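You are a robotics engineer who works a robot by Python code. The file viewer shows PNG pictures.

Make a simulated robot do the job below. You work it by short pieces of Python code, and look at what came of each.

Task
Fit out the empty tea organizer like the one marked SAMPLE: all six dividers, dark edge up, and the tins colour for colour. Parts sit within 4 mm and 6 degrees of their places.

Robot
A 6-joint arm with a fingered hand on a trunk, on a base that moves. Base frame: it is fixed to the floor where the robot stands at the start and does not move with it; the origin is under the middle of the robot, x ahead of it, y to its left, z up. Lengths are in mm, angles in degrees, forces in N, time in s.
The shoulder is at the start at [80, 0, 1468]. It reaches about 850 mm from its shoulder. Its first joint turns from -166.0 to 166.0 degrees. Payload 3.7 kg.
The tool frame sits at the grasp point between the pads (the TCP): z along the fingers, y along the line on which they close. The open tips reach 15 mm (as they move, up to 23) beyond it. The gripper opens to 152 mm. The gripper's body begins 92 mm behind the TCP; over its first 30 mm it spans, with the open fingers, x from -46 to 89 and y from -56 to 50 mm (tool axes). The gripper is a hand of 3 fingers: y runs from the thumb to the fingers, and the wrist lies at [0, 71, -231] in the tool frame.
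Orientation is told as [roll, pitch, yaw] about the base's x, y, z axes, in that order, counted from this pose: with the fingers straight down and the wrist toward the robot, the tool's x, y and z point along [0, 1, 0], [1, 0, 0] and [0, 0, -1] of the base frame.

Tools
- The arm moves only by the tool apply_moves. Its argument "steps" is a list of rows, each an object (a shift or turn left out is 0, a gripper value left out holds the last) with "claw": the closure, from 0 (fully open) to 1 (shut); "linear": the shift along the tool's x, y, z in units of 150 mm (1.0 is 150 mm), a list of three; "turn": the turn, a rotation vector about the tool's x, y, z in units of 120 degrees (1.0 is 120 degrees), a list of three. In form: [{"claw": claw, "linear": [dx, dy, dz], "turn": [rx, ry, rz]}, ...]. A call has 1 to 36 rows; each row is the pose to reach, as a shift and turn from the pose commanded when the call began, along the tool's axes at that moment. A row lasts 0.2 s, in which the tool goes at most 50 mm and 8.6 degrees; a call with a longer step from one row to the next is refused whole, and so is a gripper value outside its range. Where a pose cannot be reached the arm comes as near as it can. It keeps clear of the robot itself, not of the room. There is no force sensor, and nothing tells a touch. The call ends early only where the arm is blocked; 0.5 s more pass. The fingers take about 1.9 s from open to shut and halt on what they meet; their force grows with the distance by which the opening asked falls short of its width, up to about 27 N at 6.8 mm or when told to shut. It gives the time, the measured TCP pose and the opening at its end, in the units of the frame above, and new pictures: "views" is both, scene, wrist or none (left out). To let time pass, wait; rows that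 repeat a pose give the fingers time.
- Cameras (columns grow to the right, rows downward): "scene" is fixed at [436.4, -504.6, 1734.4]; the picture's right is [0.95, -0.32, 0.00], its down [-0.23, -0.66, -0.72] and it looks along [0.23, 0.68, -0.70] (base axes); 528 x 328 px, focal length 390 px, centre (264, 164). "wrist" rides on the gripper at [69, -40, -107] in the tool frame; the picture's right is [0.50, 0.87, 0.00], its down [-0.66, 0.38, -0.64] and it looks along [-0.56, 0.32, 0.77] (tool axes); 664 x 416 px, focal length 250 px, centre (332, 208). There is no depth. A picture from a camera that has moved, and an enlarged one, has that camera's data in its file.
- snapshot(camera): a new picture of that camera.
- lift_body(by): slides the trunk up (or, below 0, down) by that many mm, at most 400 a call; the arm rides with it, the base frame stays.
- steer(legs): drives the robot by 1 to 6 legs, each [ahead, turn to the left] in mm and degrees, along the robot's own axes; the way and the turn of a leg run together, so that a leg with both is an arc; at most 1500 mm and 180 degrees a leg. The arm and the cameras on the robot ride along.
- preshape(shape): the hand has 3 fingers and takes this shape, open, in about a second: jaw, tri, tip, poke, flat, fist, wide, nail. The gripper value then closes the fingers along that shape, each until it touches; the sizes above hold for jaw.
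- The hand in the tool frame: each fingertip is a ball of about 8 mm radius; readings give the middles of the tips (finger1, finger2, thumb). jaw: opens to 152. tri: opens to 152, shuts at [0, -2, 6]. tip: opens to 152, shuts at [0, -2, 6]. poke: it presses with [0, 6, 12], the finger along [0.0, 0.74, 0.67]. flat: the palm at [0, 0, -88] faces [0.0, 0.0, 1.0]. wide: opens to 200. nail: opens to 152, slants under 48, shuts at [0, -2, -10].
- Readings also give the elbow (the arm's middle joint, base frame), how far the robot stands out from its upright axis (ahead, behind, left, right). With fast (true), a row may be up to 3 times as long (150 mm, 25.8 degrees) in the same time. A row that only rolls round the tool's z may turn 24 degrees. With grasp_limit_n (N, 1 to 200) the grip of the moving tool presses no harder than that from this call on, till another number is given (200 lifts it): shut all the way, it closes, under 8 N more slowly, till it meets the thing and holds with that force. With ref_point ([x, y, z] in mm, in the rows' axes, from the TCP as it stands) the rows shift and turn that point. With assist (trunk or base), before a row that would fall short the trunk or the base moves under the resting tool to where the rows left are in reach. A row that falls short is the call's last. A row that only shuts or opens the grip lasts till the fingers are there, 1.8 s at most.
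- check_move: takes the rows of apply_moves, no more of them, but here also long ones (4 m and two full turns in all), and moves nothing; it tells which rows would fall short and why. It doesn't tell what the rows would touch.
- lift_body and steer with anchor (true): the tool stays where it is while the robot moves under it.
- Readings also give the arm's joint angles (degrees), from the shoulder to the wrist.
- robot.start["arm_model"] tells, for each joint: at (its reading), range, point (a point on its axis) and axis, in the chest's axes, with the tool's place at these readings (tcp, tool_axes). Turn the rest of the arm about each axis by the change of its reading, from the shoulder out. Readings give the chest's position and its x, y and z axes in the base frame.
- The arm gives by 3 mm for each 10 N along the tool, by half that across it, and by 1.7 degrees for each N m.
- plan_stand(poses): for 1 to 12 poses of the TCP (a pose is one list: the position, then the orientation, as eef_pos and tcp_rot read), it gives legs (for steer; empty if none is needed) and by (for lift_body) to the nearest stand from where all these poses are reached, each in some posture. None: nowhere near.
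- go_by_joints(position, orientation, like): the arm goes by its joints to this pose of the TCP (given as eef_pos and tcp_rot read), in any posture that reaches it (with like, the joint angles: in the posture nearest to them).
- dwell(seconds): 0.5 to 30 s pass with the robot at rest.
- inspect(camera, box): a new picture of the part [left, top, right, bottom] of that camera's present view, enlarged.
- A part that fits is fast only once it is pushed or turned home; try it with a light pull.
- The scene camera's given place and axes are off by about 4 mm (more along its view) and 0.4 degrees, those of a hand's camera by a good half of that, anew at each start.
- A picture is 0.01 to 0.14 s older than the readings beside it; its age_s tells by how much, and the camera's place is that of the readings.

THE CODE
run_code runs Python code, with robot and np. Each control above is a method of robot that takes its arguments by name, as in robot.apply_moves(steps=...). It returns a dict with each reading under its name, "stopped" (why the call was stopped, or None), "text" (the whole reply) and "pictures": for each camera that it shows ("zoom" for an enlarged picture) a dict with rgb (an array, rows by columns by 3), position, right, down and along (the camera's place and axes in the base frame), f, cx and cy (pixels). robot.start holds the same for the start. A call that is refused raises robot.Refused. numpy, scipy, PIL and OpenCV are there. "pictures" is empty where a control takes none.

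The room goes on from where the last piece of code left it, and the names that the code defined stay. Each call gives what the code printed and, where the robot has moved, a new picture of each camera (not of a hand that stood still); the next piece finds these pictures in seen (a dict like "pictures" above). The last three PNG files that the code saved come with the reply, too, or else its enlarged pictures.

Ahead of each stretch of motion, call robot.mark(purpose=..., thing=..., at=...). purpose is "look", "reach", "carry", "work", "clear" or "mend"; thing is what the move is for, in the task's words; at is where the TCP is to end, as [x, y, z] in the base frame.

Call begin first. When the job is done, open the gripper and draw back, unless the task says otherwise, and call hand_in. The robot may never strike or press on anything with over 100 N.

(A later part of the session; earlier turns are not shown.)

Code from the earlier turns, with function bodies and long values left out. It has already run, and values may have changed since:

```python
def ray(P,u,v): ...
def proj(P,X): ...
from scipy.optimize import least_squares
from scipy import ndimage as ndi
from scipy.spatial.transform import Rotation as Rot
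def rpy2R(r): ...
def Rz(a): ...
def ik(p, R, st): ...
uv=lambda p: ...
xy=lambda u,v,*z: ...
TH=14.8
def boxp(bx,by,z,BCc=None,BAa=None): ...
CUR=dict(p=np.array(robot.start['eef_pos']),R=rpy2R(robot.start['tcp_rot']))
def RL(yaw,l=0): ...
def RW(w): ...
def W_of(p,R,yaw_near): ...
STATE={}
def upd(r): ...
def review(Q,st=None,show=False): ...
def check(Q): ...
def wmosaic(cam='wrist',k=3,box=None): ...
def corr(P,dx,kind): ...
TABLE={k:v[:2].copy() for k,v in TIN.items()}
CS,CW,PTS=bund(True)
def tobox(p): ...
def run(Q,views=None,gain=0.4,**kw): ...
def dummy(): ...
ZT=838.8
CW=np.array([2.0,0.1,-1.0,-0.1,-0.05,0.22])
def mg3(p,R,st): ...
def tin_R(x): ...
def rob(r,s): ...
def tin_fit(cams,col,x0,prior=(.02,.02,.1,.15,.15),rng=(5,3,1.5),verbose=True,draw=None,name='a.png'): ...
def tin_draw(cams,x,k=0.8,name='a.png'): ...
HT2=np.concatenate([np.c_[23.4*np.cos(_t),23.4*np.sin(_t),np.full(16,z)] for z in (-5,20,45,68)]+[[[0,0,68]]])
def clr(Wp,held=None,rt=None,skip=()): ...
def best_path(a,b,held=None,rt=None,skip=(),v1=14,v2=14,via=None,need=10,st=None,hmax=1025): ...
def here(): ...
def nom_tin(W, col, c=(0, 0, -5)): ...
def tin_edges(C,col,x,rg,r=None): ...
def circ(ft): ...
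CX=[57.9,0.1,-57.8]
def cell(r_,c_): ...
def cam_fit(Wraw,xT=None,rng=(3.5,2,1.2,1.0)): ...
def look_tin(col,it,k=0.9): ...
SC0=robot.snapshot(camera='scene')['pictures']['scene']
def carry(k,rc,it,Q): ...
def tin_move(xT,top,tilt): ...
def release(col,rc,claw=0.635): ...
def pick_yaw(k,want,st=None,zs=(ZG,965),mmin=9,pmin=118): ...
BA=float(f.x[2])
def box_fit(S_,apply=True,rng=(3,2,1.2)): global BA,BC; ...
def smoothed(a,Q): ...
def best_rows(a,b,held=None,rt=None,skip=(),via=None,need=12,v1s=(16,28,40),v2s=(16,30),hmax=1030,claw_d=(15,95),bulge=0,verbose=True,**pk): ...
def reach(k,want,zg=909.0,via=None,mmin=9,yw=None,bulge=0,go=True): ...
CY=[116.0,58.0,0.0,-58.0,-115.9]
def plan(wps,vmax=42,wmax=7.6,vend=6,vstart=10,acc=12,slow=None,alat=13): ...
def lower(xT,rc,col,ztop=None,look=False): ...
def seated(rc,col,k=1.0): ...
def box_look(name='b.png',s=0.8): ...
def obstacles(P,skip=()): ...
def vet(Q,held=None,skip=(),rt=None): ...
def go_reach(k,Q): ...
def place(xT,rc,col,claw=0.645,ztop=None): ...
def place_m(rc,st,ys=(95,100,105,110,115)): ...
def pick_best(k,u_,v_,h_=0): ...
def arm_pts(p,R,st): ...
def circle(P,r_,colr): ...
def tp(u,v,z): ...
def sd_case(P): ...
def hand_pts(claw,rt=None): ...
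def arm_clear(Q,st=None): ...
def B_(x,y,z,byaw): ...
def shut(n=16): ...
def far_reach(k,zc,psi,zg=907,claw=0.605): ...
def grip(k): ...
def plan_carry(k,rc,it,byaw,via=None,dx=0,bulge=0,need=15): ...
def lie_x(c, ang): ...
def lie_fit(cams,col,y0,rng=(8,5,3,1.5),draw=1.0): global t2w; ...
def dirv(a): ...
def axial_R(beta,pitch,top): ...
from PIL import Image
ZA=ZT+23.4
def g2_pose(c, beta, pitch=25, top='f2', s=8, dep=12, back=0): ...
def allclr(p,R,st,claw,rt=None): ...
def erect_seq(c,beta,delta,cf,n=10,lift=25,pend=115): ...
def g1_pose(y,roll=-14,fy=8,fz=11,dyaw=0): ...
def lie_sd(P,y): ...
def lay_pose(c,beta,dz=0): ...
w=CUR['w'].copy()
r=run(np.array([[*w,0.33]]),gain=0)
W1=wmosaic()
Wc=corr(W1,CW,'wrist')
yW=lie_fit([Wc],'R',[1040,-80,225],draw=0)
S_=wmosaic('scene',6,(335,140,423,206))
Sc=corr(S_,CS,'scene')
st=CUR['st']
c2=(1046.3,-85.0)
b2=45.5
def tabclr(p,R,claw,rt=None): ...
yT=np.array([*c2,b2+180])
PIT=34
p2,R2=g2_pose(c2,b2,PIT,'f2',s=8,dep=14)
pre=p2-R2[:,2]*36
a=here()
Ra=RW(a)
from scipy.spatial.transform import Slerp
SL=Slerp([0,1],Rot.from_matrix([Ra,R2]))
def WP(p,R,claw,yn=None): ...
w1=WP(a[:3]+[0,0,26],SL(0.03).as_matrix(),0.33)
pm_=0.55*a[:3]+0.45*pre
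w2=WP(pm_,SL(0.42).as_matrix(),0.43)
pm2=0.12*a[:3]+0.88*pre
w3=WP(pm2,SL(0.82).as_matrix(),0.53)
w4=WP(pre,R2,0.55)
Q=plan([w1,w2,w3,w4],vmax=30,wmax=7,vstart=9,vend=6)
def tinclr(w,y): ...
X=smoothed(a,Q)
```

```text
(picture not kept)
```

```python
pm_[2]=919; pm2[2]=907
Q=plan([w1,WP(pm_,SL(0.42).as_matrix(),0.43),WP(pm2,SL(0.82).as_matrix(),0.53),w4],vmax=30,wmax=7.4,vstart=9,vend=6); review(Q); assert check(Q)
print(np.round([tinclr(q,yT) for q in Q]))
robot.mark(purpose='mend',thing='red tin that fell',at=[float(x) for x in p2])
r=run(Q,gain=0.5); print(r['fingertips'])
W1=wmosaic(); Wc=corr(W1,CW,'wrist'); yW=lie_fit([Wc],'R',yT,draw=0)
S_=wmosaic('scene',6,(325,140,413,206)); Sc=corr(S_,CS,'scene'); yS=lie_fit([Sc],'R',yT,draw=0); yB=lie_fit([Sc,Wc],'R',yT,draw=1.0)
```

```text
rows 13 min margin 12.5 at 0 min j2 12.2
check: every row is in reach
[ 4. 14. 19. 22. 24. 24. 23. 22. 20. 18. 16. 14. 14.]
t 437.0 pos [1008.8, 144.0, 892.4] err [-0.9  0.2 -1.  -0.2 -0.  -0.2] w 69.7 q [  29.   12.    0.   79.   24.  -51. -128.] zc 1403.9 stopped None
[[36.5, 20.2, 5.7], [-37.2, 20.8, 5.6], [0.0, -43.2, 5.8]]
lying [1049.8  -84.3  221.6] 73 103
lying [1046.6  -87.4  228.2] 21 21
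lying [1049.7  -84.5  221.7] 76 114
at 437 s; pictures: scene, wrist, a.png
```

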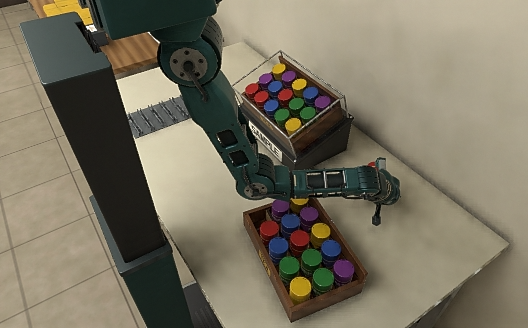

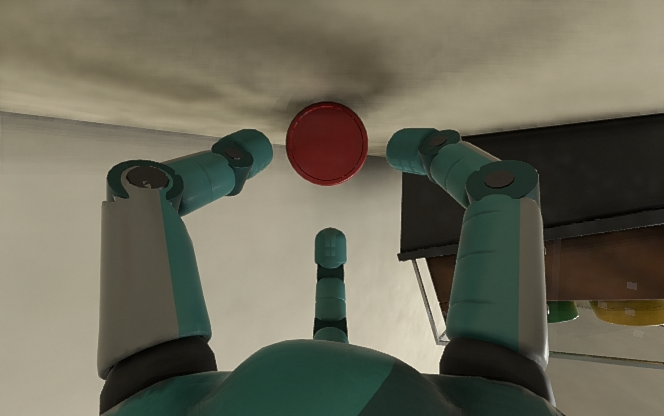

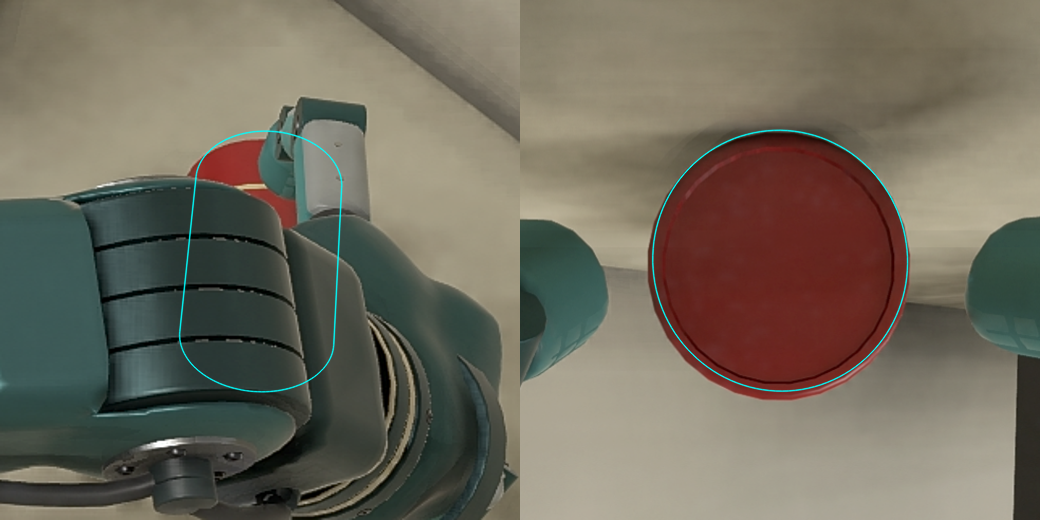

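```python
img=Wc['rgb'].astype(float); red=(img[...,0]>1.6*img[...,1])&(img[...,0]>1.6*img[...,2])&(img[...,0]>35)
lab,n=ndi.label(ndi.binary_opening(red,iterations=2)); s=Wc['f']/250; m=ndi.binary_fill_holes(lab==lab[int(143*s),int(326*s)])
import cv2
cn=max(cv2.findContours(m.astype('uint8'),cv2.RETR_EXTERNAL,cv2.CHAIN_APPROX_NONE)[0],key=len)[:,0,:].astype(float)
d=dirv(b2); nL=dirv(b2+90)
def lidres(x,C):
    c=np.r_[xy(*c2),ZA]-37*d+x[0]*d+x[1]*nL+[0,0,x[2]]
    Rr=np.array([ray(C,*p) for p in cn[::6]]) ; Rr=Rr if Rr.ndim==2 else Rr[:,-1]
    t=((c-C['position'])@d)/(Rr@d); X=C['position']+Rr*t[:,None]
    return np.linalg.norm(X-c,axis=1)-23.3
for C in (Wc,W1):
    f=least_squares(lidres,[0,0,0],args=(C,),loss='soft_l1',f_scale=0.3); print(f.x.round(1),np.abs(f.fun).mean().round(2))
# fingertips as the same camera sees them
M=STATE['meas']; ft=M[:3]+np.array(r['fingertips'])@RW(M).T
print((proj(Wc,ft)/s).round(1))
X=ft-(np.r_[xy(*c2),ZA]-37*d); print(np.c_[X@d,X@nL,X[:,2]].round(1))
Image.fromarray(Wc['rgb'][int(90*s):int(280*s),int(220*s):int(440*s)]).resize((880,760)).save('a.png')
```

```text
[ 0.2 -0.2  1.4] 0.18
[ 1.9 -1.1  2. ] 0.18
[[400.2 155.1]
 [328.9 242.4]
 [253.7 155.3]]
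[[-18.   36.7   9.2]
 [ 17.6   0.3  62.5]
 [-18.  -36.5   9. ]]
at 437 s; pictures: a.png
```

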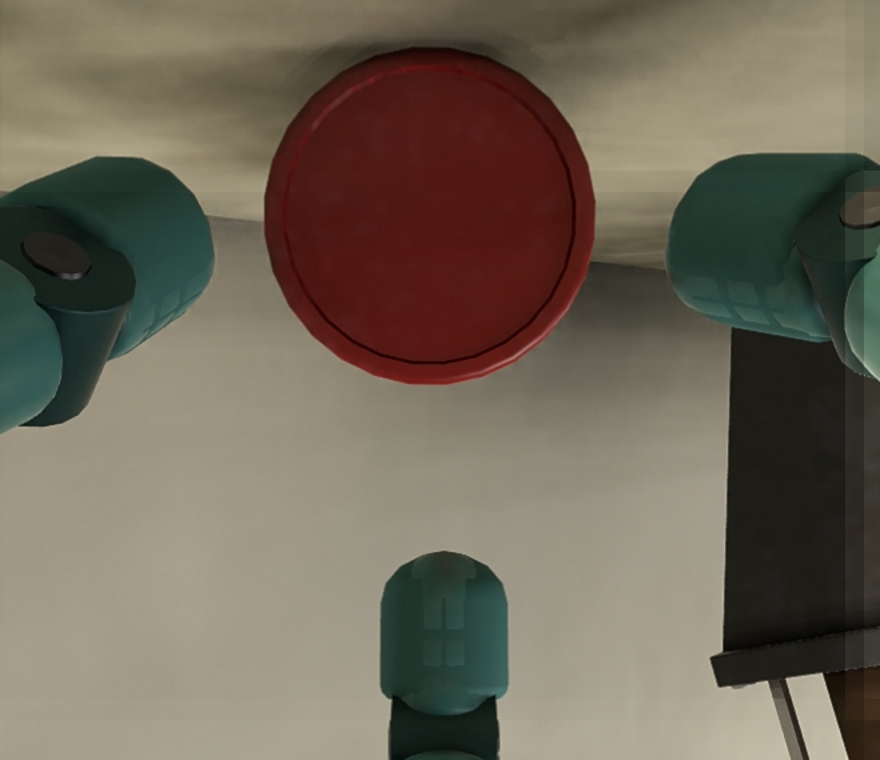

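```python
p2c=p2-nL*1.0+[0,0,1.2]
Q=plan([WP(p2c-R2[:,2]*18,R2,0.55,CUR['w'][3]),WP(p2c,R2,0.55,CUR['w'][3])],vmax=14,vstart=8,vend=5); review(Q); assert check(Q)
print([ (np.round(tabclr(q[:3],RW(q),0.55),1),round(tinclr(q,yT),1)) for q in Q])
r=run(Q,gain=0.4); print(r['fingertips'])
M=STATE['meas']; ft=M[:3]+np.array(r['fingertips'])@RW(M).T
X=ft-(np.r_[xy(*c2),ZA]-37*d); print(np.c_[X@d,X@nL,X[:,2]].round(1)); dummy()
```

```text
rows 3 min margin 37.1 at 2 min j2 13.0
check: every row is in reach
[(array([18.9, 23.2]), np.float64(5.7)), (array([11.8, 16.1]), np.float64(3.1)), (array([ 6.1, 10.4]), np.float64(4.1))]
t 438.0 pos [1026.7, 170.2, 875.2] err [ 1.3  1.   0.7 -0.1 -0.1 -0.1] w 70.1 q [  25.   15.    0.   72.   22.  -45. -125.] zc 1403.9 stopped None
[[36.5, 20.2, 5.7], [-37.2, 20.8, 5.6], [0.0, -43.2, 5.8]]
[[ 13.6  34.1  -8. ]
 [ 49.3  -2.2  45.2]
 [ 13.6 -39.1  -8.1]]
at 438 s; pictures: scene, wrist, a.png
```

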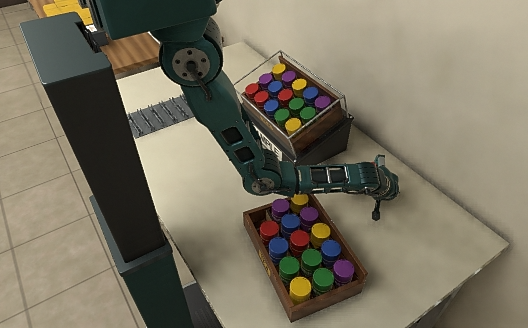

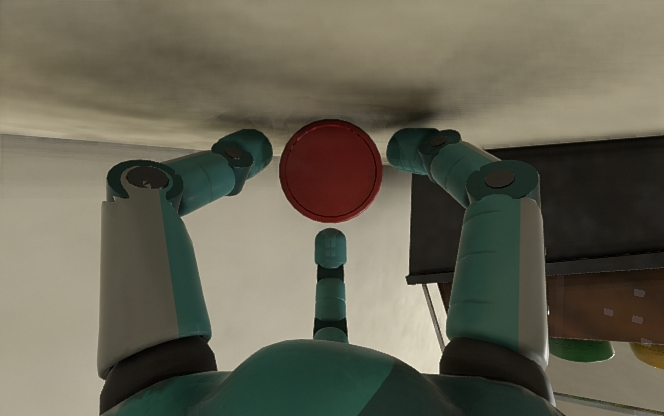

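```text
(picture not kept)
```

```python
r=shut(20)
Rm=rpy2R(r['tcp_rot']); ft=np.array(r['eef_pos'])+np.array(r['fingertips'])@Rm.T
X=ft-(np.r_[xy(*c2),ZA]-37*d); print(np.c_[X@d,X@nL,X[:,2]].round(1))
W1=wmosaic('wrist',3,(220,70,441,270)); Image.fromarray(W1['rgb'][210:810,660:1323]).save('a.png')
```

```text
shut 439.3 51.7 [[31.3, 18.0, 5.9], [-27.2, 14.1, 7.1], [-0.6, -35.8, 6.0]] centre [ 3.2 -1.7] r 34.3 [1026.4, 169.9, 875.3]
[[ 15.3  29.7  -5.2]
 [ 43.4  -2.9  34.5]
 [ 15.7 -32.8  -4.7]]
at 439 s; pictures: scene, wrist, a.png
```

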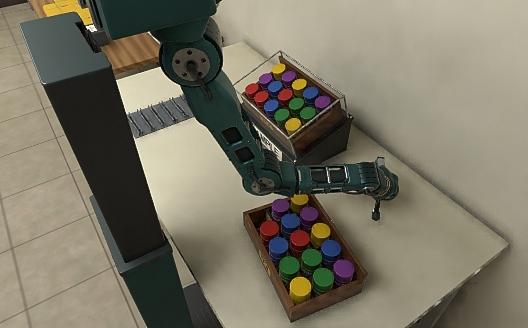

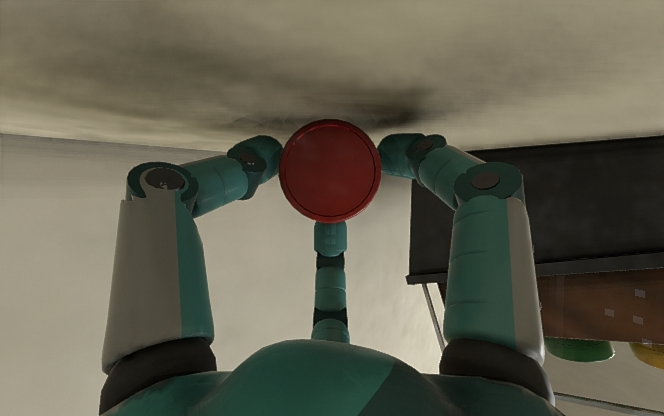

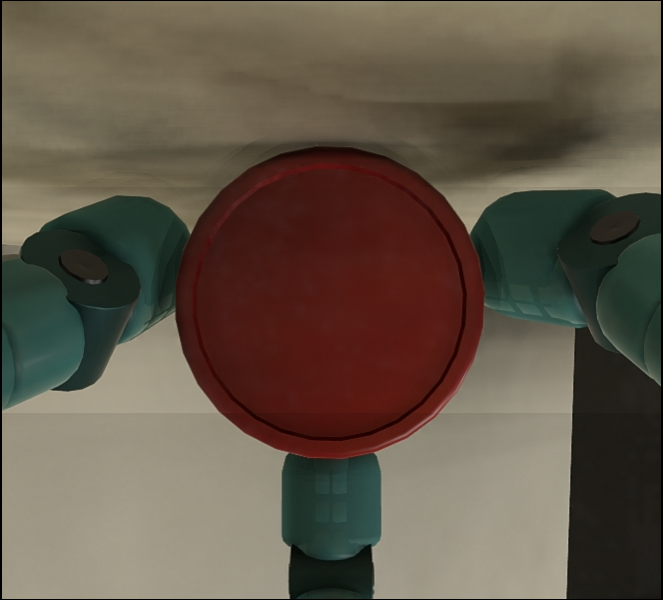

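```python
pg=np.array(r['eef_pos']); Rg2=CUR['R'].copy(); pg=CUR['p'].copy()
ax=np.array([-d[1],d[0],0]); rim=np.r_[xy(*c2),ZT]+37*d
def er(a_,dz,shift=(0,0),delta=0):
    dR=Rz(delta)@Rot.from_rotvec(np.radians(a_)*ax).as_matrix()
    return WP(rim+np.r_[xy(*shift),dz]+dR@(pg-rim),dR@Rg2,1.0,CUR['w'][3])
wps=[er(6,2),er(20,8,(-8,-6))]
Q=plan(wps,vmax=12,wmax=4.5,vstart=4,vend=5,acc=5); review(Q); assert check(Q)
for q in Q: print(uv(q[:3]).round(),q[3:].round(1),np.round(allclr(q[:3],RW(q),st,0.65)),np.round(tabclr(q[:3],RW(q),0.65)))
r=run(Q,gain=0.4); print(r['fingertips'])
W1=wmosaic('wrist',3,(220,70,441,270)); Image.fromarray(W1['rgb'][210:810,660:1323]).save('a.png')
```

```text
rows 7 min margin 38.5 at 0 min j2 14.6
check: every row is in reach
[1036.  -97.  877.] [105.4 -44.9 -35.    1. ] [102.  79. 122.] [12. 16.]
[1038.  -96.  880.] [107.3 -42.9 -32.4   1. ] [114.  88. 120.] [15. 26.]
[1038.  -95.  884.] [109.1 -40.5 -29.6   1. ] [114.  96. 119.] [20. 37.]
[1038.  -94.  888.] [110.9 -37.9 -26.8   1. ] [113.  93. 118.] [24. 49.]
[1038.  -93.  892.] [112.5 -35.2 -24.    1. ] [112.  90. 117.] [29. 61.]
[1038.  -93.  896.] [113.9 -32.5 -21.5   1. ] [111.  88. 116.] [34. 73.]
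[1038.  -93.  899.] [114.8 -30.6 -20.    1. ] [110.  86. 115.] [37. 81.]
t 441.2 pos [1027.8, 175.7, 898.1] err [ 0.4  0.4 -1.  -0.1  0.  -0.1] w 46.8 q [  15.   18.    0.   82.   -6.  -65. -111.] zc 1403.9 stopped None
[[28.7, 17.0, 6.7], [-17.8, 9.9, 4.0], [0.6, -32.7, 6.1]]
at 441 s; pictures: scene, wrist, a.png
```

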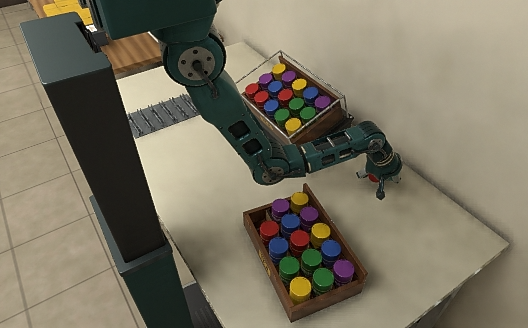

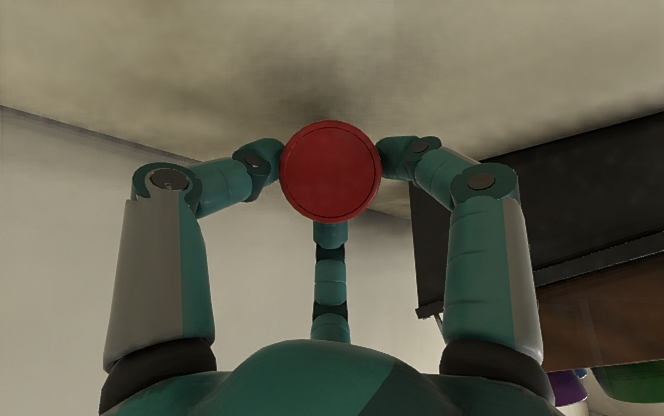

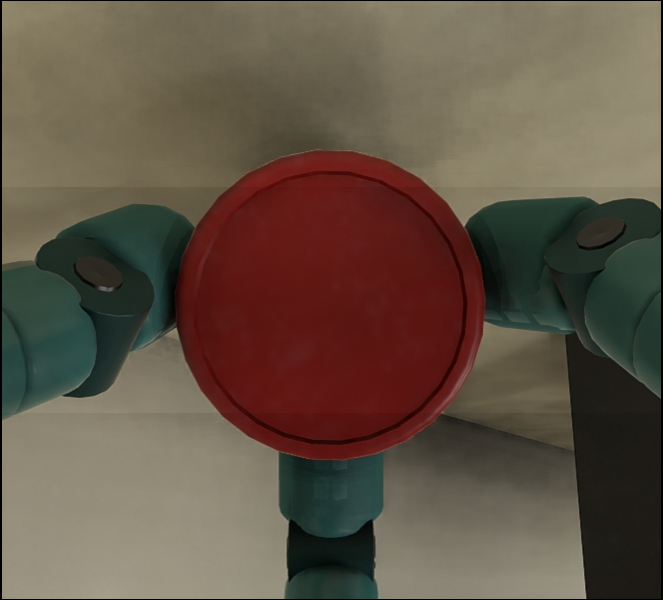

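```python
pn=CUR['p'].copy(); Rn=CUR['R'].copy()
Rv=RL(b2+60+25+TH); SL=Slerp([0,1],Rot.from_matrix([Rn,Rv]))
pv=np.r_[xy(975,-125),921]
wps=[WP(0.65*pn+0.35*pv+[0,0,7],SL(0.35).as_matrix(),1.0,CUR['w'][3]),WP(pv,Rv,1.0,CUR['w'][3]+20)]
Q=plan(wps,vmax=16,wmax=5.5,vstart=5,vend=5,acc=5); review(Q); assert check(Q)
for q in Q: print(uv(q[:3]).round(),q[3:].round(1),np.round(allclr(q[:3],RW(q),st,0.68)),round((q[:3]+RW(q)@[0,0,66])[2]-23.4*np.sqrt(1-RW(q)[2,2]**2)-ZT,1))
robot.mark(purpose='mend',thing='red tin that fell',at=[float(x) for x in pv])
r=run(Q,gain=0.4); print(r['fingertips'],circ(r['fingertips']))
q=proj(dict(SC0),(CUR['p']-[0,0,30])[None])[0]
S_=wmosaic('scene',6,(int(q[0])-42,int(q[1])-32,int(q[0])+42,int(q[1])+22)); W1=wmosaic()
Image.fromarray(np.hstack([cv2.resize(S_['rgb'][(int(q[1])-32)*6:(int(q[1])+22)*6,(int(q[0])-42)*6:(int(q[0])+42)*6],(933,600)),W1['rgb'][210:810,660:1323]])).save('a.png')
```

```text
rows 11 min margin 30.0 at 10 min j2 18.5
check: every row is in reach
[1036.  -94.  901.] [116.3 -29.6 -18.7   1. ] [114.  87. 119.] -5.4
[1031.  -96.  905.] [119.  -27.8 -16.7   1. ] [118.  87. 123.] -2.5
[1025.  -99.  909.] [122.5 -25.2 -14.    1. ] [124.  88. 129.] 1.1
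[1019. -103.  913.] [126.  -22.4 -11.5   1. ] [125.  89. 136.] 4.0
[1012. -106.  915.] [129.4 -19.2  -9.3   1. ] [125.  87. 144.] 6.0
[1005. -110.  917.] [132.7 -15.9  -7.2   1. ] [124.  86. 149.] 7.9
[ 998. -113.  918.] [135.9 -12.3  -5.2   1. ] [123.  86. 151.] 10.0
[ 991. -117.  920.] [139.   -8.6  -3.3   1. ] [121.  84. 154.] 12.0
[ 984. -121.  921.] [141.9  -4.8  -1.7   1. ] [113.  82. 157.] 14.0
[ 978. -123.  921.] [144.   -1.8  -0.6   1. ] [107.  81. 159.] 15.4
code224:6: RuntimeWarning: invalid value encountered in sqrt
  for q in Q: print(uv(q[:3]).round(),q[3:].round(1),np.round(allclr(q[:3],RW(q),st,0.68)),round((q[:3]+RW(q)@[0,0,66])[2]-23.4*np.sqrt(1-RW(q)[2,2]**2)-ZT,1))
[ 975. -125.  921.] [145.3   0.   -0.    1. ] [103.  79. 161.] nan
t 443.9 pos [974.2, 126.5, 920.0] err [-0.4 -1.7 -1.   0.2 -0.  -0.2] w 46.4 q [   8.   19.    0.   92.  -25.  -79. -142.] zc 1403.9 stopped None
[[28.6, 15.7, 5.2], [-17.3, 10.4, 4.1], [0.6, -32.7, 6.1]] (array([ 7.68, -4.49]), np.float64(29.079723144280283))
at 444 s; pictures: scene, wrist, a.png
```

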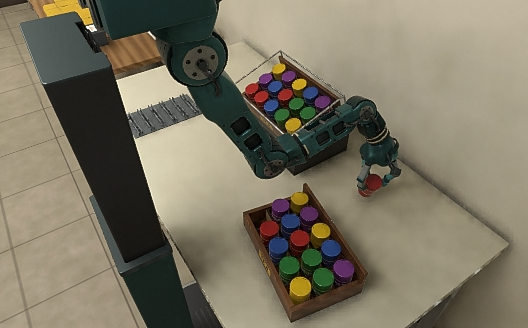

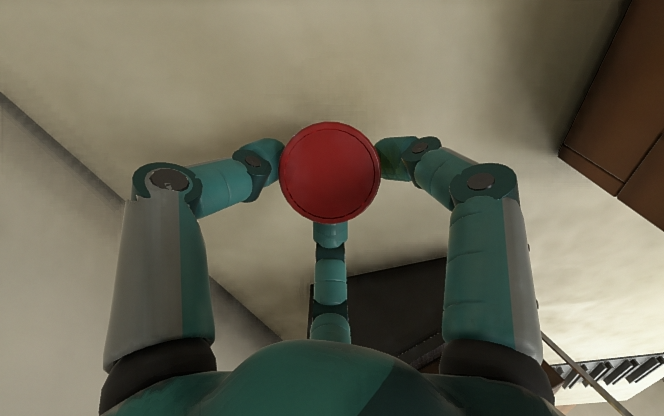

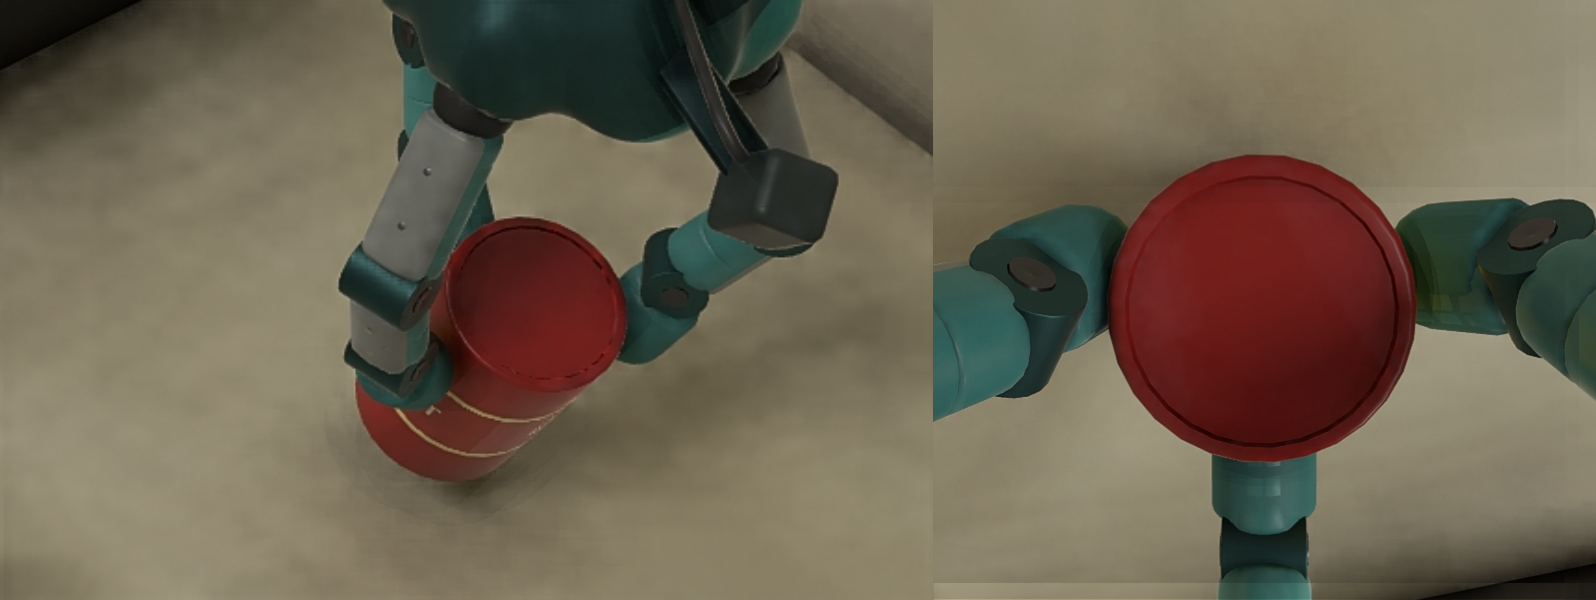

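```python
M=STATE['meas']; Rm=RW(M)
lid_t=Rg2.T@(np.r_[xy(*c2),ZA+1.4]-37*d-pg); print('lid in tool at the grip',lid_t.round(1))
Sc=corr(S_,CS,'scene'); Wc=corr(W1,CW,'wrist')
def x_from(lidt,t):
    up=np.array([np.cos(np.radians(150)),np.sin(np.radians(150)),0]); a_t=np.cos(np.radians(t))*np.array([0,0,1.])+np.sin(np.radians(t))*up
    db=-(Rm@a_t)@Rz(BA); return np.r_[tobox(M[:3]+Rm@lidt),np.degrees(np.arctan2(-db[1],db[2])),np.degrees(np.arcsin(db[0]))]
for t in (15,22,30):
    x0=x_from(lid_t,t); x=tin_fit([Sc,Wc],'R',x0,prior=(.02,.02,.05,.02,.02),rng=(8,5,3,2,1.5),draw=1.0 if t==22 else None)
    axw=Rz(BA)@tin_R(x)@[0,0,1.]; print(t,x0.round(1),'tilt',np.degrees(np.arccos(axw[2])).round(1),'lid in tool',(Rm.T@(boxp(*x[:3])-M[:3])).round(1),'axis in tool',(-Rm.T@axw).round(3))
    if t==22: xT=x
```

```text
lid in tool at the grip [ 18.3  -9.1 -10.3]
tin R [279.2  85.7 931.3  22.2  -0.2] bottom [279.4 113.3 863.7] [(42, 71), (102, 105)] sd [0.1 0.1 0.2 0.2 0.2]
15 [275.6  84.3 930.3  15.   -2. ] tilt 22.2 lid in tool [ 14.9 -11.1 -11.4] axis in tool [-0.3   0.23  0.93]
tin R [279.2  85.7 931.4  22.2  -0.1] bottom [279.3 113.3 863.8] [(42, 71), (103, 105)] sd [0.1 0.1 0.2 0.2 0.2]
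22 [275.6  84.3 930.3  21.9  -3. ] tilt 22.2 lid in tool [ 14.9 -11.1 -11.4] axis in tool [-0.3   0.23  0.93]
tin R [279.2  85.7 931.4  22.3  -0.1] bottom [279.3 113.3 863.8] [(40, 69), (103, 105)] sd [0.1 0.1 0.2 0.2 0.2]
30 [275.6  84.3 930.3  29.8  -4.1] tilt 22.3 lid in tool [ 14.9 -11.1 -11.4] axis in tool [-0.3   0.23  0.93]
at 444 s; pictures: a.png
```

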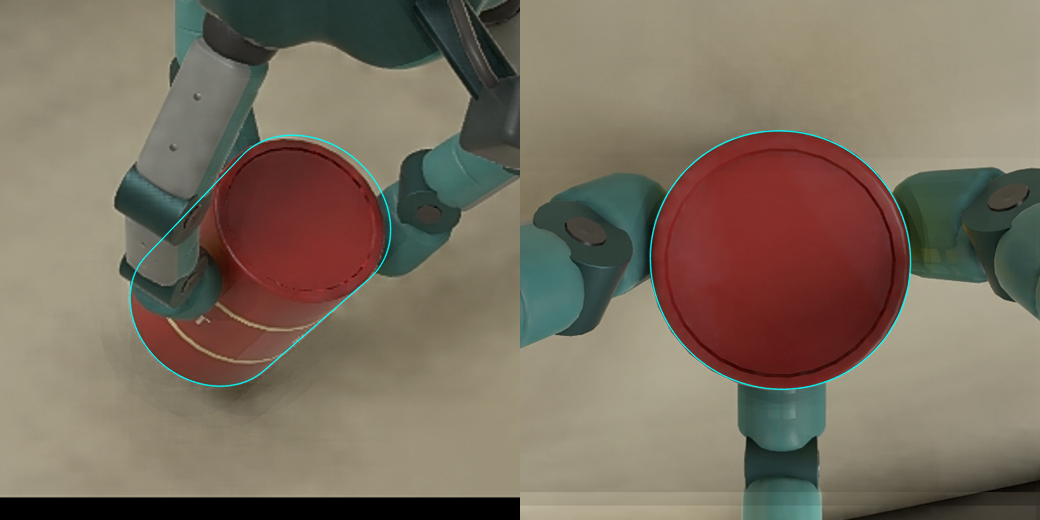

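```python
xs=tin_fit([Sc],'R',xT,prior=(.02,.02,.3,.01,.01),rng=(5,3,2,1.5),draw=1.0)
xw=tin_fit([Wc],'R',np.r_[xT[:3],xs[3:]],prior=(.02,.02,.02,.01,.01),rng=(3,2,1.5))
for x in (xs,xw):
    axw=Rz(BA)@tin_R(x)@[0,0,1.]; print(np.degrees(np.arccos(axw[2])).round(1),(Rm.T@(boxp(*x[:3])-M[:3])).round(1),(-Rm.T@axw).round(3))
cw=cam_fit(W1,xT); print(np.round(cw,2),np.round(CW,2))
```

```text
tin R [276.2  84.9 931.4  22.8  -2.7] bottom [279.6 113.2 864.2] [(69, 74)] sd [1.  0.9 1.3 0.2 0.2]
tin R [279.   85.7 931.3  22.9  -3.5] bottom [283.4 114.  864.1] [(104, 106)] sd [0.1 0.1 0.3 1.4 1.2]
23.0 [ 17.4  -9.2 -11.5] [-0.33  0.2   0.92]
23.1 [ 15.1 -10.9 -11.3] [-0.34  0.19  0.92]
cam [0. 0. 0. 0. 0. 0.] 0 0
[ 2.    0.1  -1.   -0.1  -0.05  0.22] [ 2.    0.1  -1.   -0.1  -0.05  0.22]
at 444 s; pictures: a.png
```

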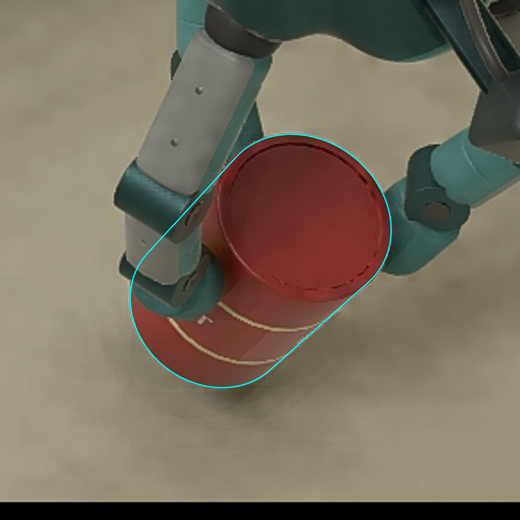

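```python
lidT=np.array([16.3,-10,-11.4]); axT=np.array([-0.335,0.195,0.922]); axT/=np.linalg.norm(axT)
Rc=CUR['R'].copy(); aw=Rc@axT; rvv=np.cross(aw,[0,0,-1.]); ang=np.arcsin(np.linalg.norm(rvv)); rvv/=np.linalg.norm(rvv)
lid0=CUR['p']+Rc@lidT; print(uv(lid0),np.degrees(ang))
def setp(t,cf,ztop):
    R=Rot.from_rotvec(rvv*ang*t).as_matrix()@Rc; return WP(np.r_[xy(*cf),ztop]-R@lidT,R,1.0,CUR['w'][3])
cf=(945,-122); l0=uv(lid0)
wps=[setp(0.55,(0.5*(l0[0]+cf[0]),0.5*(l0[1]+cf[1])),928),setp(0.97,(cf[0]+1,cf[1]),919.5),setp(1,cf,912.8)]
Q=plan(wps,vmax=15,wmax=5.5,vstart=5,vend=3,acc=4); review(Q); assert check(Q)
for q in Q:
    R=RW(q); a_=R@axT; bot=(q[:3]+R@lidT+74*a_)[2]-23.4*np.hypot(*a_[:2])-ZT
    print(uv(q[:3]).round(),q[3:].round(1),ik(q[:3],R,st).round(),np.round(allclr(q[:3],R,st,0.55)),np.round(tabclr(q[:3],R,0.55)),round(bot,1))
dummy()
```

```text
[ 968.76 -143.81  931.99] 22.842870808804754
rows 7 min margin 30.3 at 0 min j2 17.4
check: every row is in reach
[ 972. -124.  920.] [145.3   2.1   1.1   1. ] [   6.   19.    0.   91.  -28.  -79. -142.] [ 94.  76. 162.] [ 65. 167.] 15.5
[ 969. -122.  918.] [145.2   5.2   3.    1. ] [   3.   18.    0.   91.  -32.  -80. -141.] [ 77.  67. 163.] [ 60. 163.] 14.5
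[ 964. -119.  914.] [144.9   9.4   5.5   1. ] [   0.   18.    0.   89.  -38.  -80. -139.] [ 56.  53. 166.] [ 53. 155.] 12.8
[ 958. -114.  910.] [144.4  13.8   8.2   1. ] [  -3.   18.    0.   87.  -44.  -80. -137.] [ 64.  53. 169.] [ 45. 146.] 11.2
[ 952. -111.  906.] [143.7  17.4  10.5   1. ] [  -5.   17.    0.   85.  -48.  -81. -135.] [ 43.  42. 172.] [ 38. 137.] 9.4
[ 949. -109.  899.] [143.4  19.3  11.8   1. ] [  -7.   17.    0.   82.  -51.  -80. -134.] [ 30.  29. 173.] [ 30. 128.] 4.3
[ 949. -109.  895.] [143.3  19.6  11.9   1. ] [  -7.   17.    0.   81.  -51.  -80. -133.] [ 26.  25. 174.] [ 26. 123.] 0.0
at 444 s; pictures: scene, wrist, a.png
```

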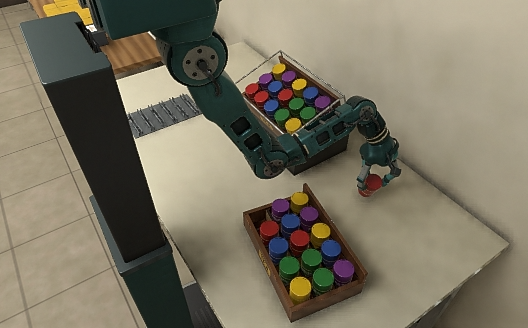

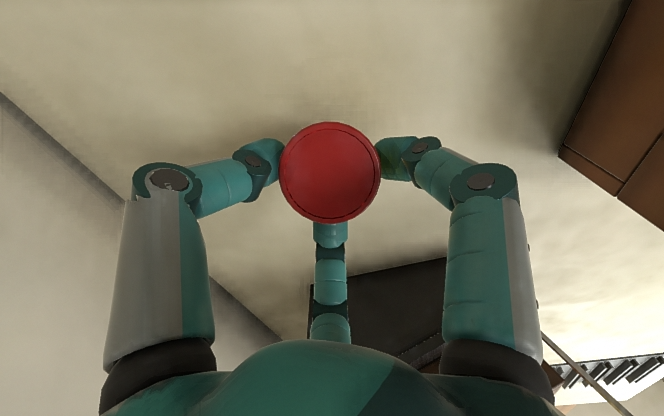

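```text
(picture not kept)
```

```python
cf=(958,-150)
wps=[setp(0.55,(0.5*(l0[0]+cf[0]),0.5*(l0[1]+cf[1])),928),setp(0.97,(cf[0]+0.5,cf[1]),919.5),setp(1,cf,913.0)]
Q=plan(wps,vmax=15,wmax=5.5,vstart=5,vend=3,acc=4); review(Q); assert check(Q)
print(np.array([allclr(q[:3],RW(q),st,0.55) for q in Q]).min(0))
robot.mark(purpose='mend',thing='red tin that fell',at=[float(x) for x in Q[-1][:3]])
r=run(Q,gain=0.4); print(r['fingertips'])
q=proj(dict(SC0),np.r_[xy(*cf),885][None])[0]
S_=wmosaic('scene',6,(int(q[0])-42,int(q[1])-32,int(q[0])+42,int(q[1])+22)); W1=wmosaic(); Sc=corr(S_,CS,'scene'); Wc=corr(W1,CW,'wrist')
x0=np.r_[tobox(np.r_[xy(*cf),912.8]),0,0]; print(x0)
xs=tin_fit([Sc],'R',x0,prior=(.02,.02,.3,.01,.01),rng=(5,3,2,1.5),draw=1.0); xw=tin_fit([Wc],'R',x0,prior=(.02,.02,.02,.01,.01),rng=(5,3,2,1.5))
```

```text
rows 7 min margin 30.2 at 0 min j2 18.9
check: every row is in reach
[ 45.65  44.65 160.01]
t 445.8 pos [965.9, 113.3, 896.2] err [0.8 0.4 1.1 0.2 0.  0.3] w 46.6 q [  -3.   20.    0.   78.  -51.  -76. -134.] zc 1405.7 stopped None
[[28.6, 15.7, 5.2], [-16.8, 9.2, 5.4], [-0.3, -32.7, 5.1]]
[268.24  78.17 912.8    0.     0.  ]
tin R [267.7  78.7 911.6  -0.1   0.2] bottom [267.4  78.5 838.6] [(103, 109)] sd [1.  0.9 1.2 0.3 0.3]
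tin R [268.1  79.9 913.    0.1  -0.2] bottom [268.3  80.1 840. ] [(113, 113)] sd [0.1 0.1 0.3 1.3 1.2]
at 446 s; pictures: scene, wrist, a.png
```

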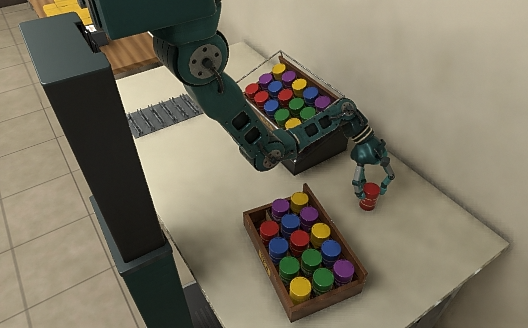

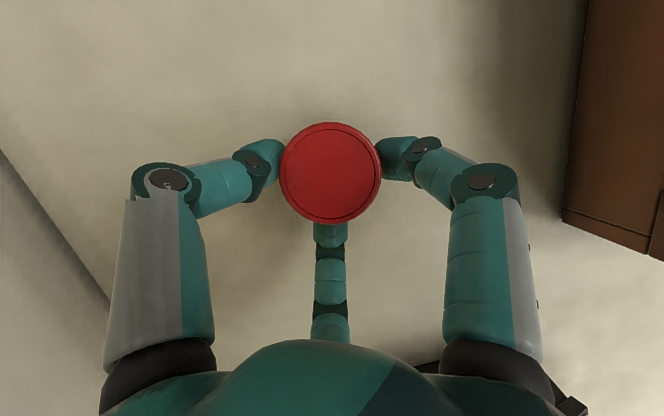

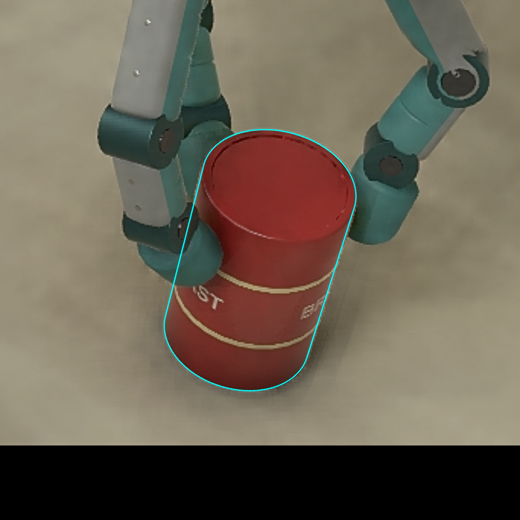

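```python
w=CUR['w'].copy()
r=run(np.array([[*w,0.53]]),gain=0); print(r['fingertips'])
W1=wmosaic(); Wc=corr(W1,CW,'wrist'); xw=tin_fit([Wc],'R',x0,prior=(.02,.02,.3,.3,.3),rng=(6,4,2,1.5),draw=1.0)
TABLE['R3']=boxp(*xw[:3])[:2]; print(uv(np.r_[TABLE['R3'],0]))
a=here(); b=np.r_[TABLE['R3'],902,141,0,0,0.56]
mid=0.5*(a+b); mid[2]+=1.5; mid[6]=0.53
Q=plan([list(mid),list(b)],vmax=20,wmax=6.5,vstart=9,vend=6); review(Q)
ks_,c=clr(smoothed(a,Q)); print(np.round(c[ks_.index('R3')],1))
```

```text
t 447.1 pos [965.8, 113.2, 895.8] err [ 0.4  0.2  0.3 -0.1  0.1  0.1] w 72.8 q [  -3.   20.    0.   78.  -51.  -76. -134.] zc 1405.2 stopped None
[[38.8, 21.4, 6.3], [-36.7, 21.0, 6.1], [0.1, -45.6, 5.3]]
tin R [268.7  79.1 914.1   0.5   0. ] bottom [268.7  79.7 841.1] [(121, 121)] sd [0.1 0.1 0.2 0.9 0.9]
[ 958.58 -149.15    0.  ]
rows 5 min margin 32.4 at 4 min j2 16.8
[6.2 6.3 6.3 6.4 6.6 6.8 7.2 7.6 8.  8.4 8.7 8.9 9.  9.  9.1 9.1 9.  9.  6.2 6.2 6.7 7.4 8.2 8.9 9.1 9.1 9. ]
at 447 s; pictures: scene, wrist, a.png
```

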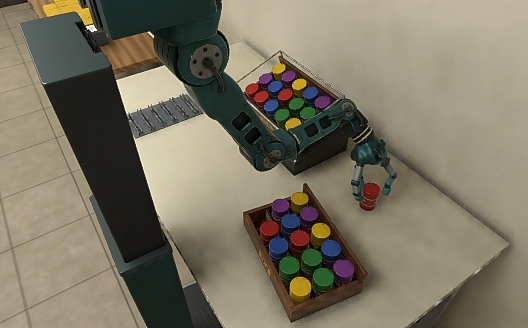

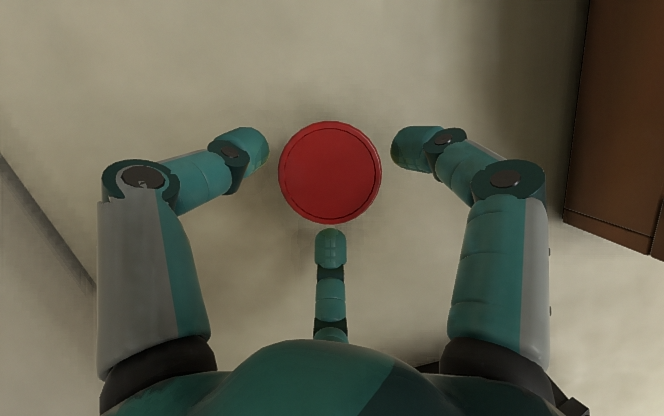

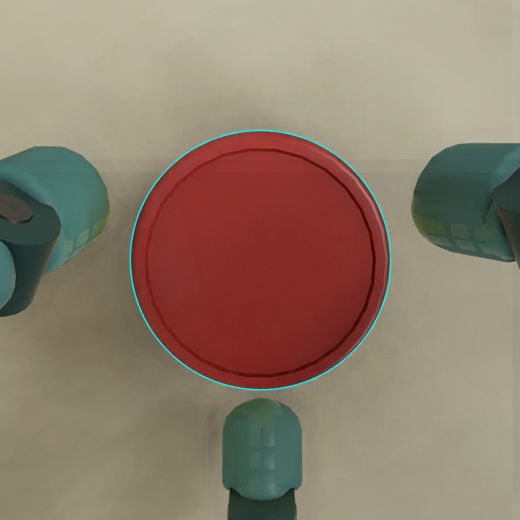

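```python
for dep in (7,11):
  for byaw in (120,127,134,141,148):
    out=[]
    for zt in (927.5,924):
      for claw,rt in ((1.0,29.5),(0.65,None)):
        w=np.r_[boxp(CX[2],CY[0],zt-dep),BA+byaw,0,0,claw]; ks_,c=clr([w],None,rt,('R3',)); j=c[:,0].argmin(); out.append((ks_[j],round(float(c[j,0]),1)))
    print(dep,byaw,out)
print(uv(np.r_[cell(2,0),0]))
hd=np.radians(st[2]); 
for zc in (1405,1435,1462):
    for s_ in (120,150,185,220,250):
        s2=(st[0]-s_*np.cos(hd),st[1]-s_*np.sin(hd),st[2],zc)
        print(zc,s_,[round(mg3(np.r_[cell(2,0),z_],RL(BA+134),s2)) for z_ in (912,960,1020)],ik(np.r_[cell(2,0),912],RL(BA+134),s2).round())
dummy()
```

```text
7 120 [('in21', -1.9), ('in21', -3.7), ('in21', -2.6), ('in21', -3.9)]
7 127 [('in21', 2.1), ('in21', 0.9), ('in21', 1.8), ('in21', 0.9)]
7 134 [('in21', 6.3), ('in21', 5.8), ('front', 5.7), ('front', 5.7)]
7 141 [('in10', 3.8), ('in10', 2.9), ('in10', 3.7), ('in10', 2.9)]
7 148 [('in10', -0.2), ('in10', -1.8), ('in10', -0.8), ('in10', -2.0)]
11 120 [('in21', -2.7), ('in21', -4.0), ('in21', -3.1), ('in21', -4.2)]
11 127 [('in21', 1.8), ('in21', 0.9), ('in21', 1.7), ('in21', 0.9)]
11 134 [('front', 5.2), ('front', 5.2), ('front', 1.7), ('front', 1.7)]
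11 141 [('in10', 3.7), ('in10', 2.9), ('front', 1.7), ('front', 1.7)]
11 148 [('in10', -0.8), ('in10', -2.0), ('in10', -1.1), ('in10', -2.0)]
[644.79 -51.68   0.  ]
1405 120 [2, 8, -1] [  -5.  -16.    0.  130.  -34.  -91. -128.]
1405 150 [13, 13, 1] [  -4.  -11.    0.  126.  -33.  -91. -129.]
1405 185 [24, 14, 2] [  -4.   -5.    0.  120.  -33.  -91. -130.]
1405 220 [24, 15, 4] [  -3.    1.    0.  114.  -33.  -91. -130.]
1405 250 [25, 17, 6] [  -3.    6.    0.  108.  -33.  -90. -129.]
1435 120 [0, 5, 4] [  -5.  -17.    0.  124.  -34.  -85. -124.]
1435 150 [10, 15, 8] [  -4.  -12.    0.  120.  -34.  -86. -125.]
1435 185 [22, 20, 8] [  -4.   -6.    0.  115.  -33.  -86. -126.]
1435 220 [30, 21, 10] [  -3.   -0.    0.  109.  -33.  -85. -126.]
1435 250 [31, 22, 11] [  -3.    5.    0.  103.  -33.  -84. -126.]
1462 120 [-1, 1, 8] [  -5.  -18.    0.  119.  -34.  -80. -121.]
1462 150 [9, 12, 13] [  -4.  -13.    0.  115.  -34.  -81. -122.]
1462 185 [21, 24, 14] [  -4.   -7.    0.  110.  -34.  -81. -123.]
1462 220 [32, 26, 15] [  -3.   -1.    0.  103.  -34.  -80. -123.]
1462 250 [36, 27, 16] [  -3.    4.    0.   98.  -33.  -79. -123.]
at 447 s; pictures: a.png
```

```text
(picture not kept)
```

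```python
b=np.r_[TABLE['R3'],903.7,140,0,0,0.56]; mid=0.5*(a+b); mid[2]+=1.5; mid[6]=0.53
Q=plan([list(mid),list(b)],vmax=20,wmax=6.5,vstart=9,vend=6); review(Q); assert check(Q)
robot.mark(purpose='reach',thing='red tin',at=[float(x) for x in b[:3]])
r=run(Q,gain=0.5); print(r['fingertips'])
W1=wmosaic('wrist',3,(220,70,441,270)); x,it=nom_tin(W1,'R',(0,0,CUR['p'][2]-913)); print('before',it.round(1),x[3:].round(1))
tin_draw([corr(W1,CW,'wrist')],x)
assert np.linalg.norm(it[:2])<4.5 and -13<it[2]<-6
r=shut(22); c,rr=circ(r['fingertips']); it=np.r_[c,it[2]]; print(it,rr)
```

```text
rows 5 min margin 33.2 at 4 min j2 17.0
check: every row is in reach
t 448.6 pos [964.4, 101.4, 904.3] err [-0.5  0.8  0.6  0.2  0.   0.1] w 66.3 q [  10.   17.    0.   91.  -26.  -77. -139.] zc 1405.2 stopped None
[[35.7, 20.3, 5.7], [-35.8, 21.0, 6.0], [0.0, -40.5, 5.8]]
before [  2.   -1.2 -10.2] [ 0.5 -0.1]
shut 450.1 44.0 [[27.1, 15.7, 6.0], [-25.0, 13.8, 6.1], [-0.2, -27.5, 6.6]] centre [1.5 1.6] r 29.2 [964.6, 101.3, 904.1]
[  1.53   1.63 -10.19] 29.18505675899074
at 450 s; pictures: scene, wrist, a.png
```

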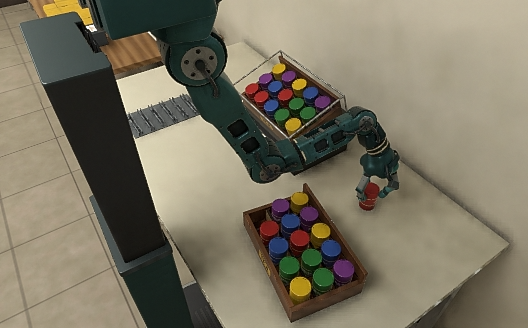

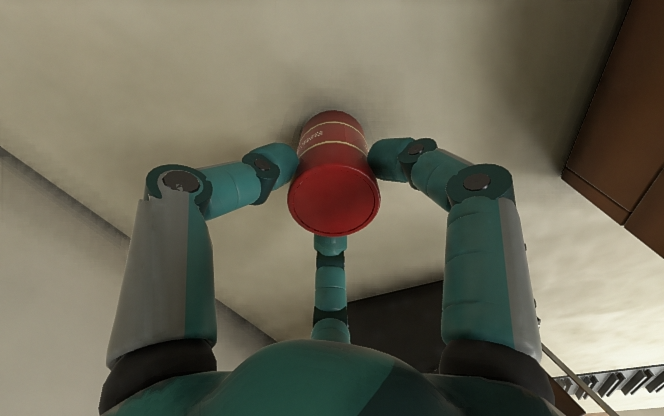

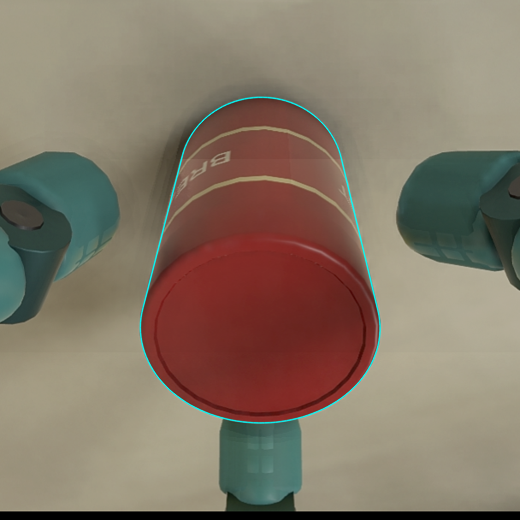

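```python
robot.mark(purpose='carry',thing='red tin',at=[float(a) for a in np.r_[cell(2,0),917]])
TABLE.pop('R3',None)
r=robot.lift_body(by=57); upd(r); print(r['eef_pos'],r['tcp_rot'],r['chest position'],r['stopped'],r['fingertips'],circ(r['fingertips']))
W1=wmosaic('wrist',3,(220,70,441,270)); x,it2=nom_tin(W1,'R',tuple(it)); print('in hand',it2.round(1),x[3:].round(1))
tin_draw([corr(W1,CW,'wrist')],x)
st=CUR['st']; hd=np.radians(st[2]); BACK=200
R=RL(BA+134); b=np.r_[boxp(CX[2],CY[0],1030)-R@it+BACK*np.array([np.cos(hd),np.sin(hd),0]),BA+134,0,0,1.0]
held=HT2+np.array([it[0],it[1],it[2]+5]); a=here()
mid=0.5*(a+b); mid[2]=1003
Q=plan([list(mid),list(b)],vmax=28,vstart=8,acc=8); vet(Q,held,('R3','table'),29.5); print(np.c_[[uv(q[:3]) for q in Q],Q[:,3:]].round(1)); print(np.array([allclr(q[:3],RW(q),st,1.0,29.5) for q in Q]).min(0))
```

```text
[966.0, 101.6, 960.5] [0.0, 0.1, 140.1] [439.9, 111.3, 1463.9] None [[26.7, 14.8, 4.9], [-25.0, 13.8, 6.1], [0.0, -26.6, 4.9]] (array([1.09, 2.01]), np.float64(28.628933813725535))
in hand [  2.3   0.8 -11. ] [ 1.1 -0.6]
rows 8 min margin 14.5 at 7 min j2 1.3
mast 14.5 ends [('hiback', 31.7), ('in00', 52.1), ('back', 63.6), ('left', 63.6)] way [('hiback', 41.2), ('in00', 60.6), ('back', 67.6)]
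check: every row is in reach
[[ 953.  -143.1  967.4  140.     0.     0.1    1. ]
 [ 941.3 -133.9  978.3  139.8    0.     0.1    1. ]
 [ 924.2 -120.6  991.4  139.4    0.     0.1    1. ]
 [ 905.  -105.5 1002.3  139.1    0.     0.1    1. ]
 [ 884.9  -89.7 1010.4  138.7    0.     0.     1. ]
 [ 866.7  -75.5 1016.   138.4    0.     0.     1. ]
 [ 854.   -65.5 1018.8  138.1    0.     0.     1. ]
 [ 846.8  -59.9 1019.8  138.     0.     0.     1. ]]
[ 74.36 113.65 182.21]
at 451 s; pictures: scene, wrist, a.png
```

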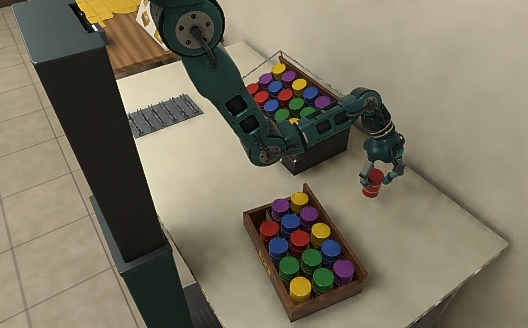

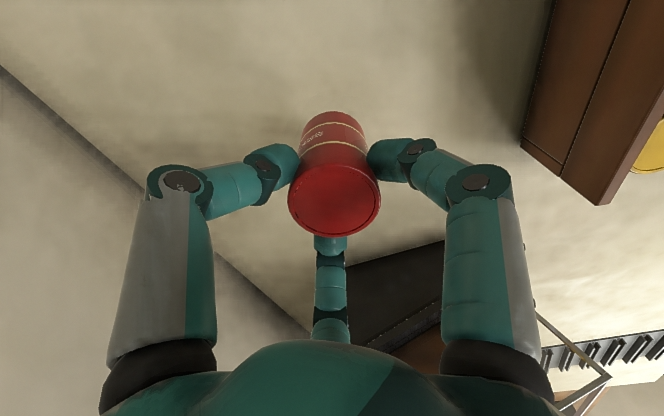

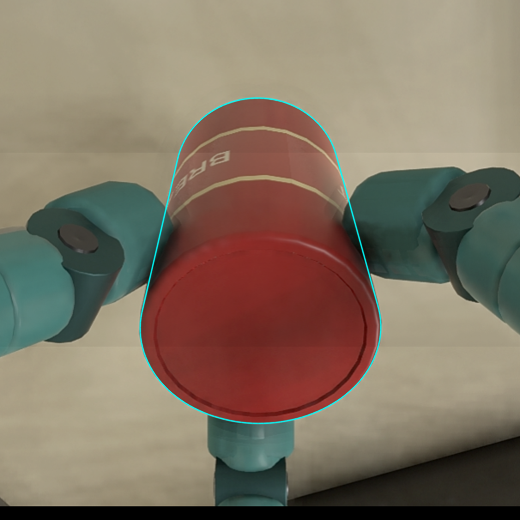

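```python
r=run(Q,gain=0.5); print(r['fingertips'],circ(r['fingertips']))
W1=wmosaic('wrist',3,(220,70,441,270)); x,it2=nom_tin(W1,'R',tuple(it)); print('in hand',it2.round(1),x.round(1))
tin_draw([corr(W1,CW,'wrist')],x)
# the sweep of the base step
sw=[np.r_[CUR['p']-s_*np.array([np.cos(hd),np.sin(hd),0]),CUR['w'][3:],1.0] for s_ in np.linspace(0,BACK,21)]
ks_,c=clr(sw,held,29.5,('table',)); print([(ks_[j],round(float(c[j].min()),1)) for j in c.min(1).argsort()[:4]])
```

```text
t 453.4 pos [832.2, 157.8, 1020.6] err [-1.8 -0.6  0.8 -0.1  0.  -0.1] w 43.3 q [  -3.    1.    0.  126.  -34. -101. -136.] zc 1463.9 stopped None
[[26.7, 14.8, 4.9], [-25.0, 13.8, 6.1], [0.0, -26.6, 4.9]] (array([1.09, 2.01]), np.float64(28.628933813725535))
in hand [  1.5   1.1 -10.4] [ 136.5  146.  1030.2    0.8   -0.3]
[('hiback', 24.6), ('in00', 34.6), ('in10', 34.6), ('in21', 36.3)]
at 453 s; pictures: scene, wrist, a.png
```

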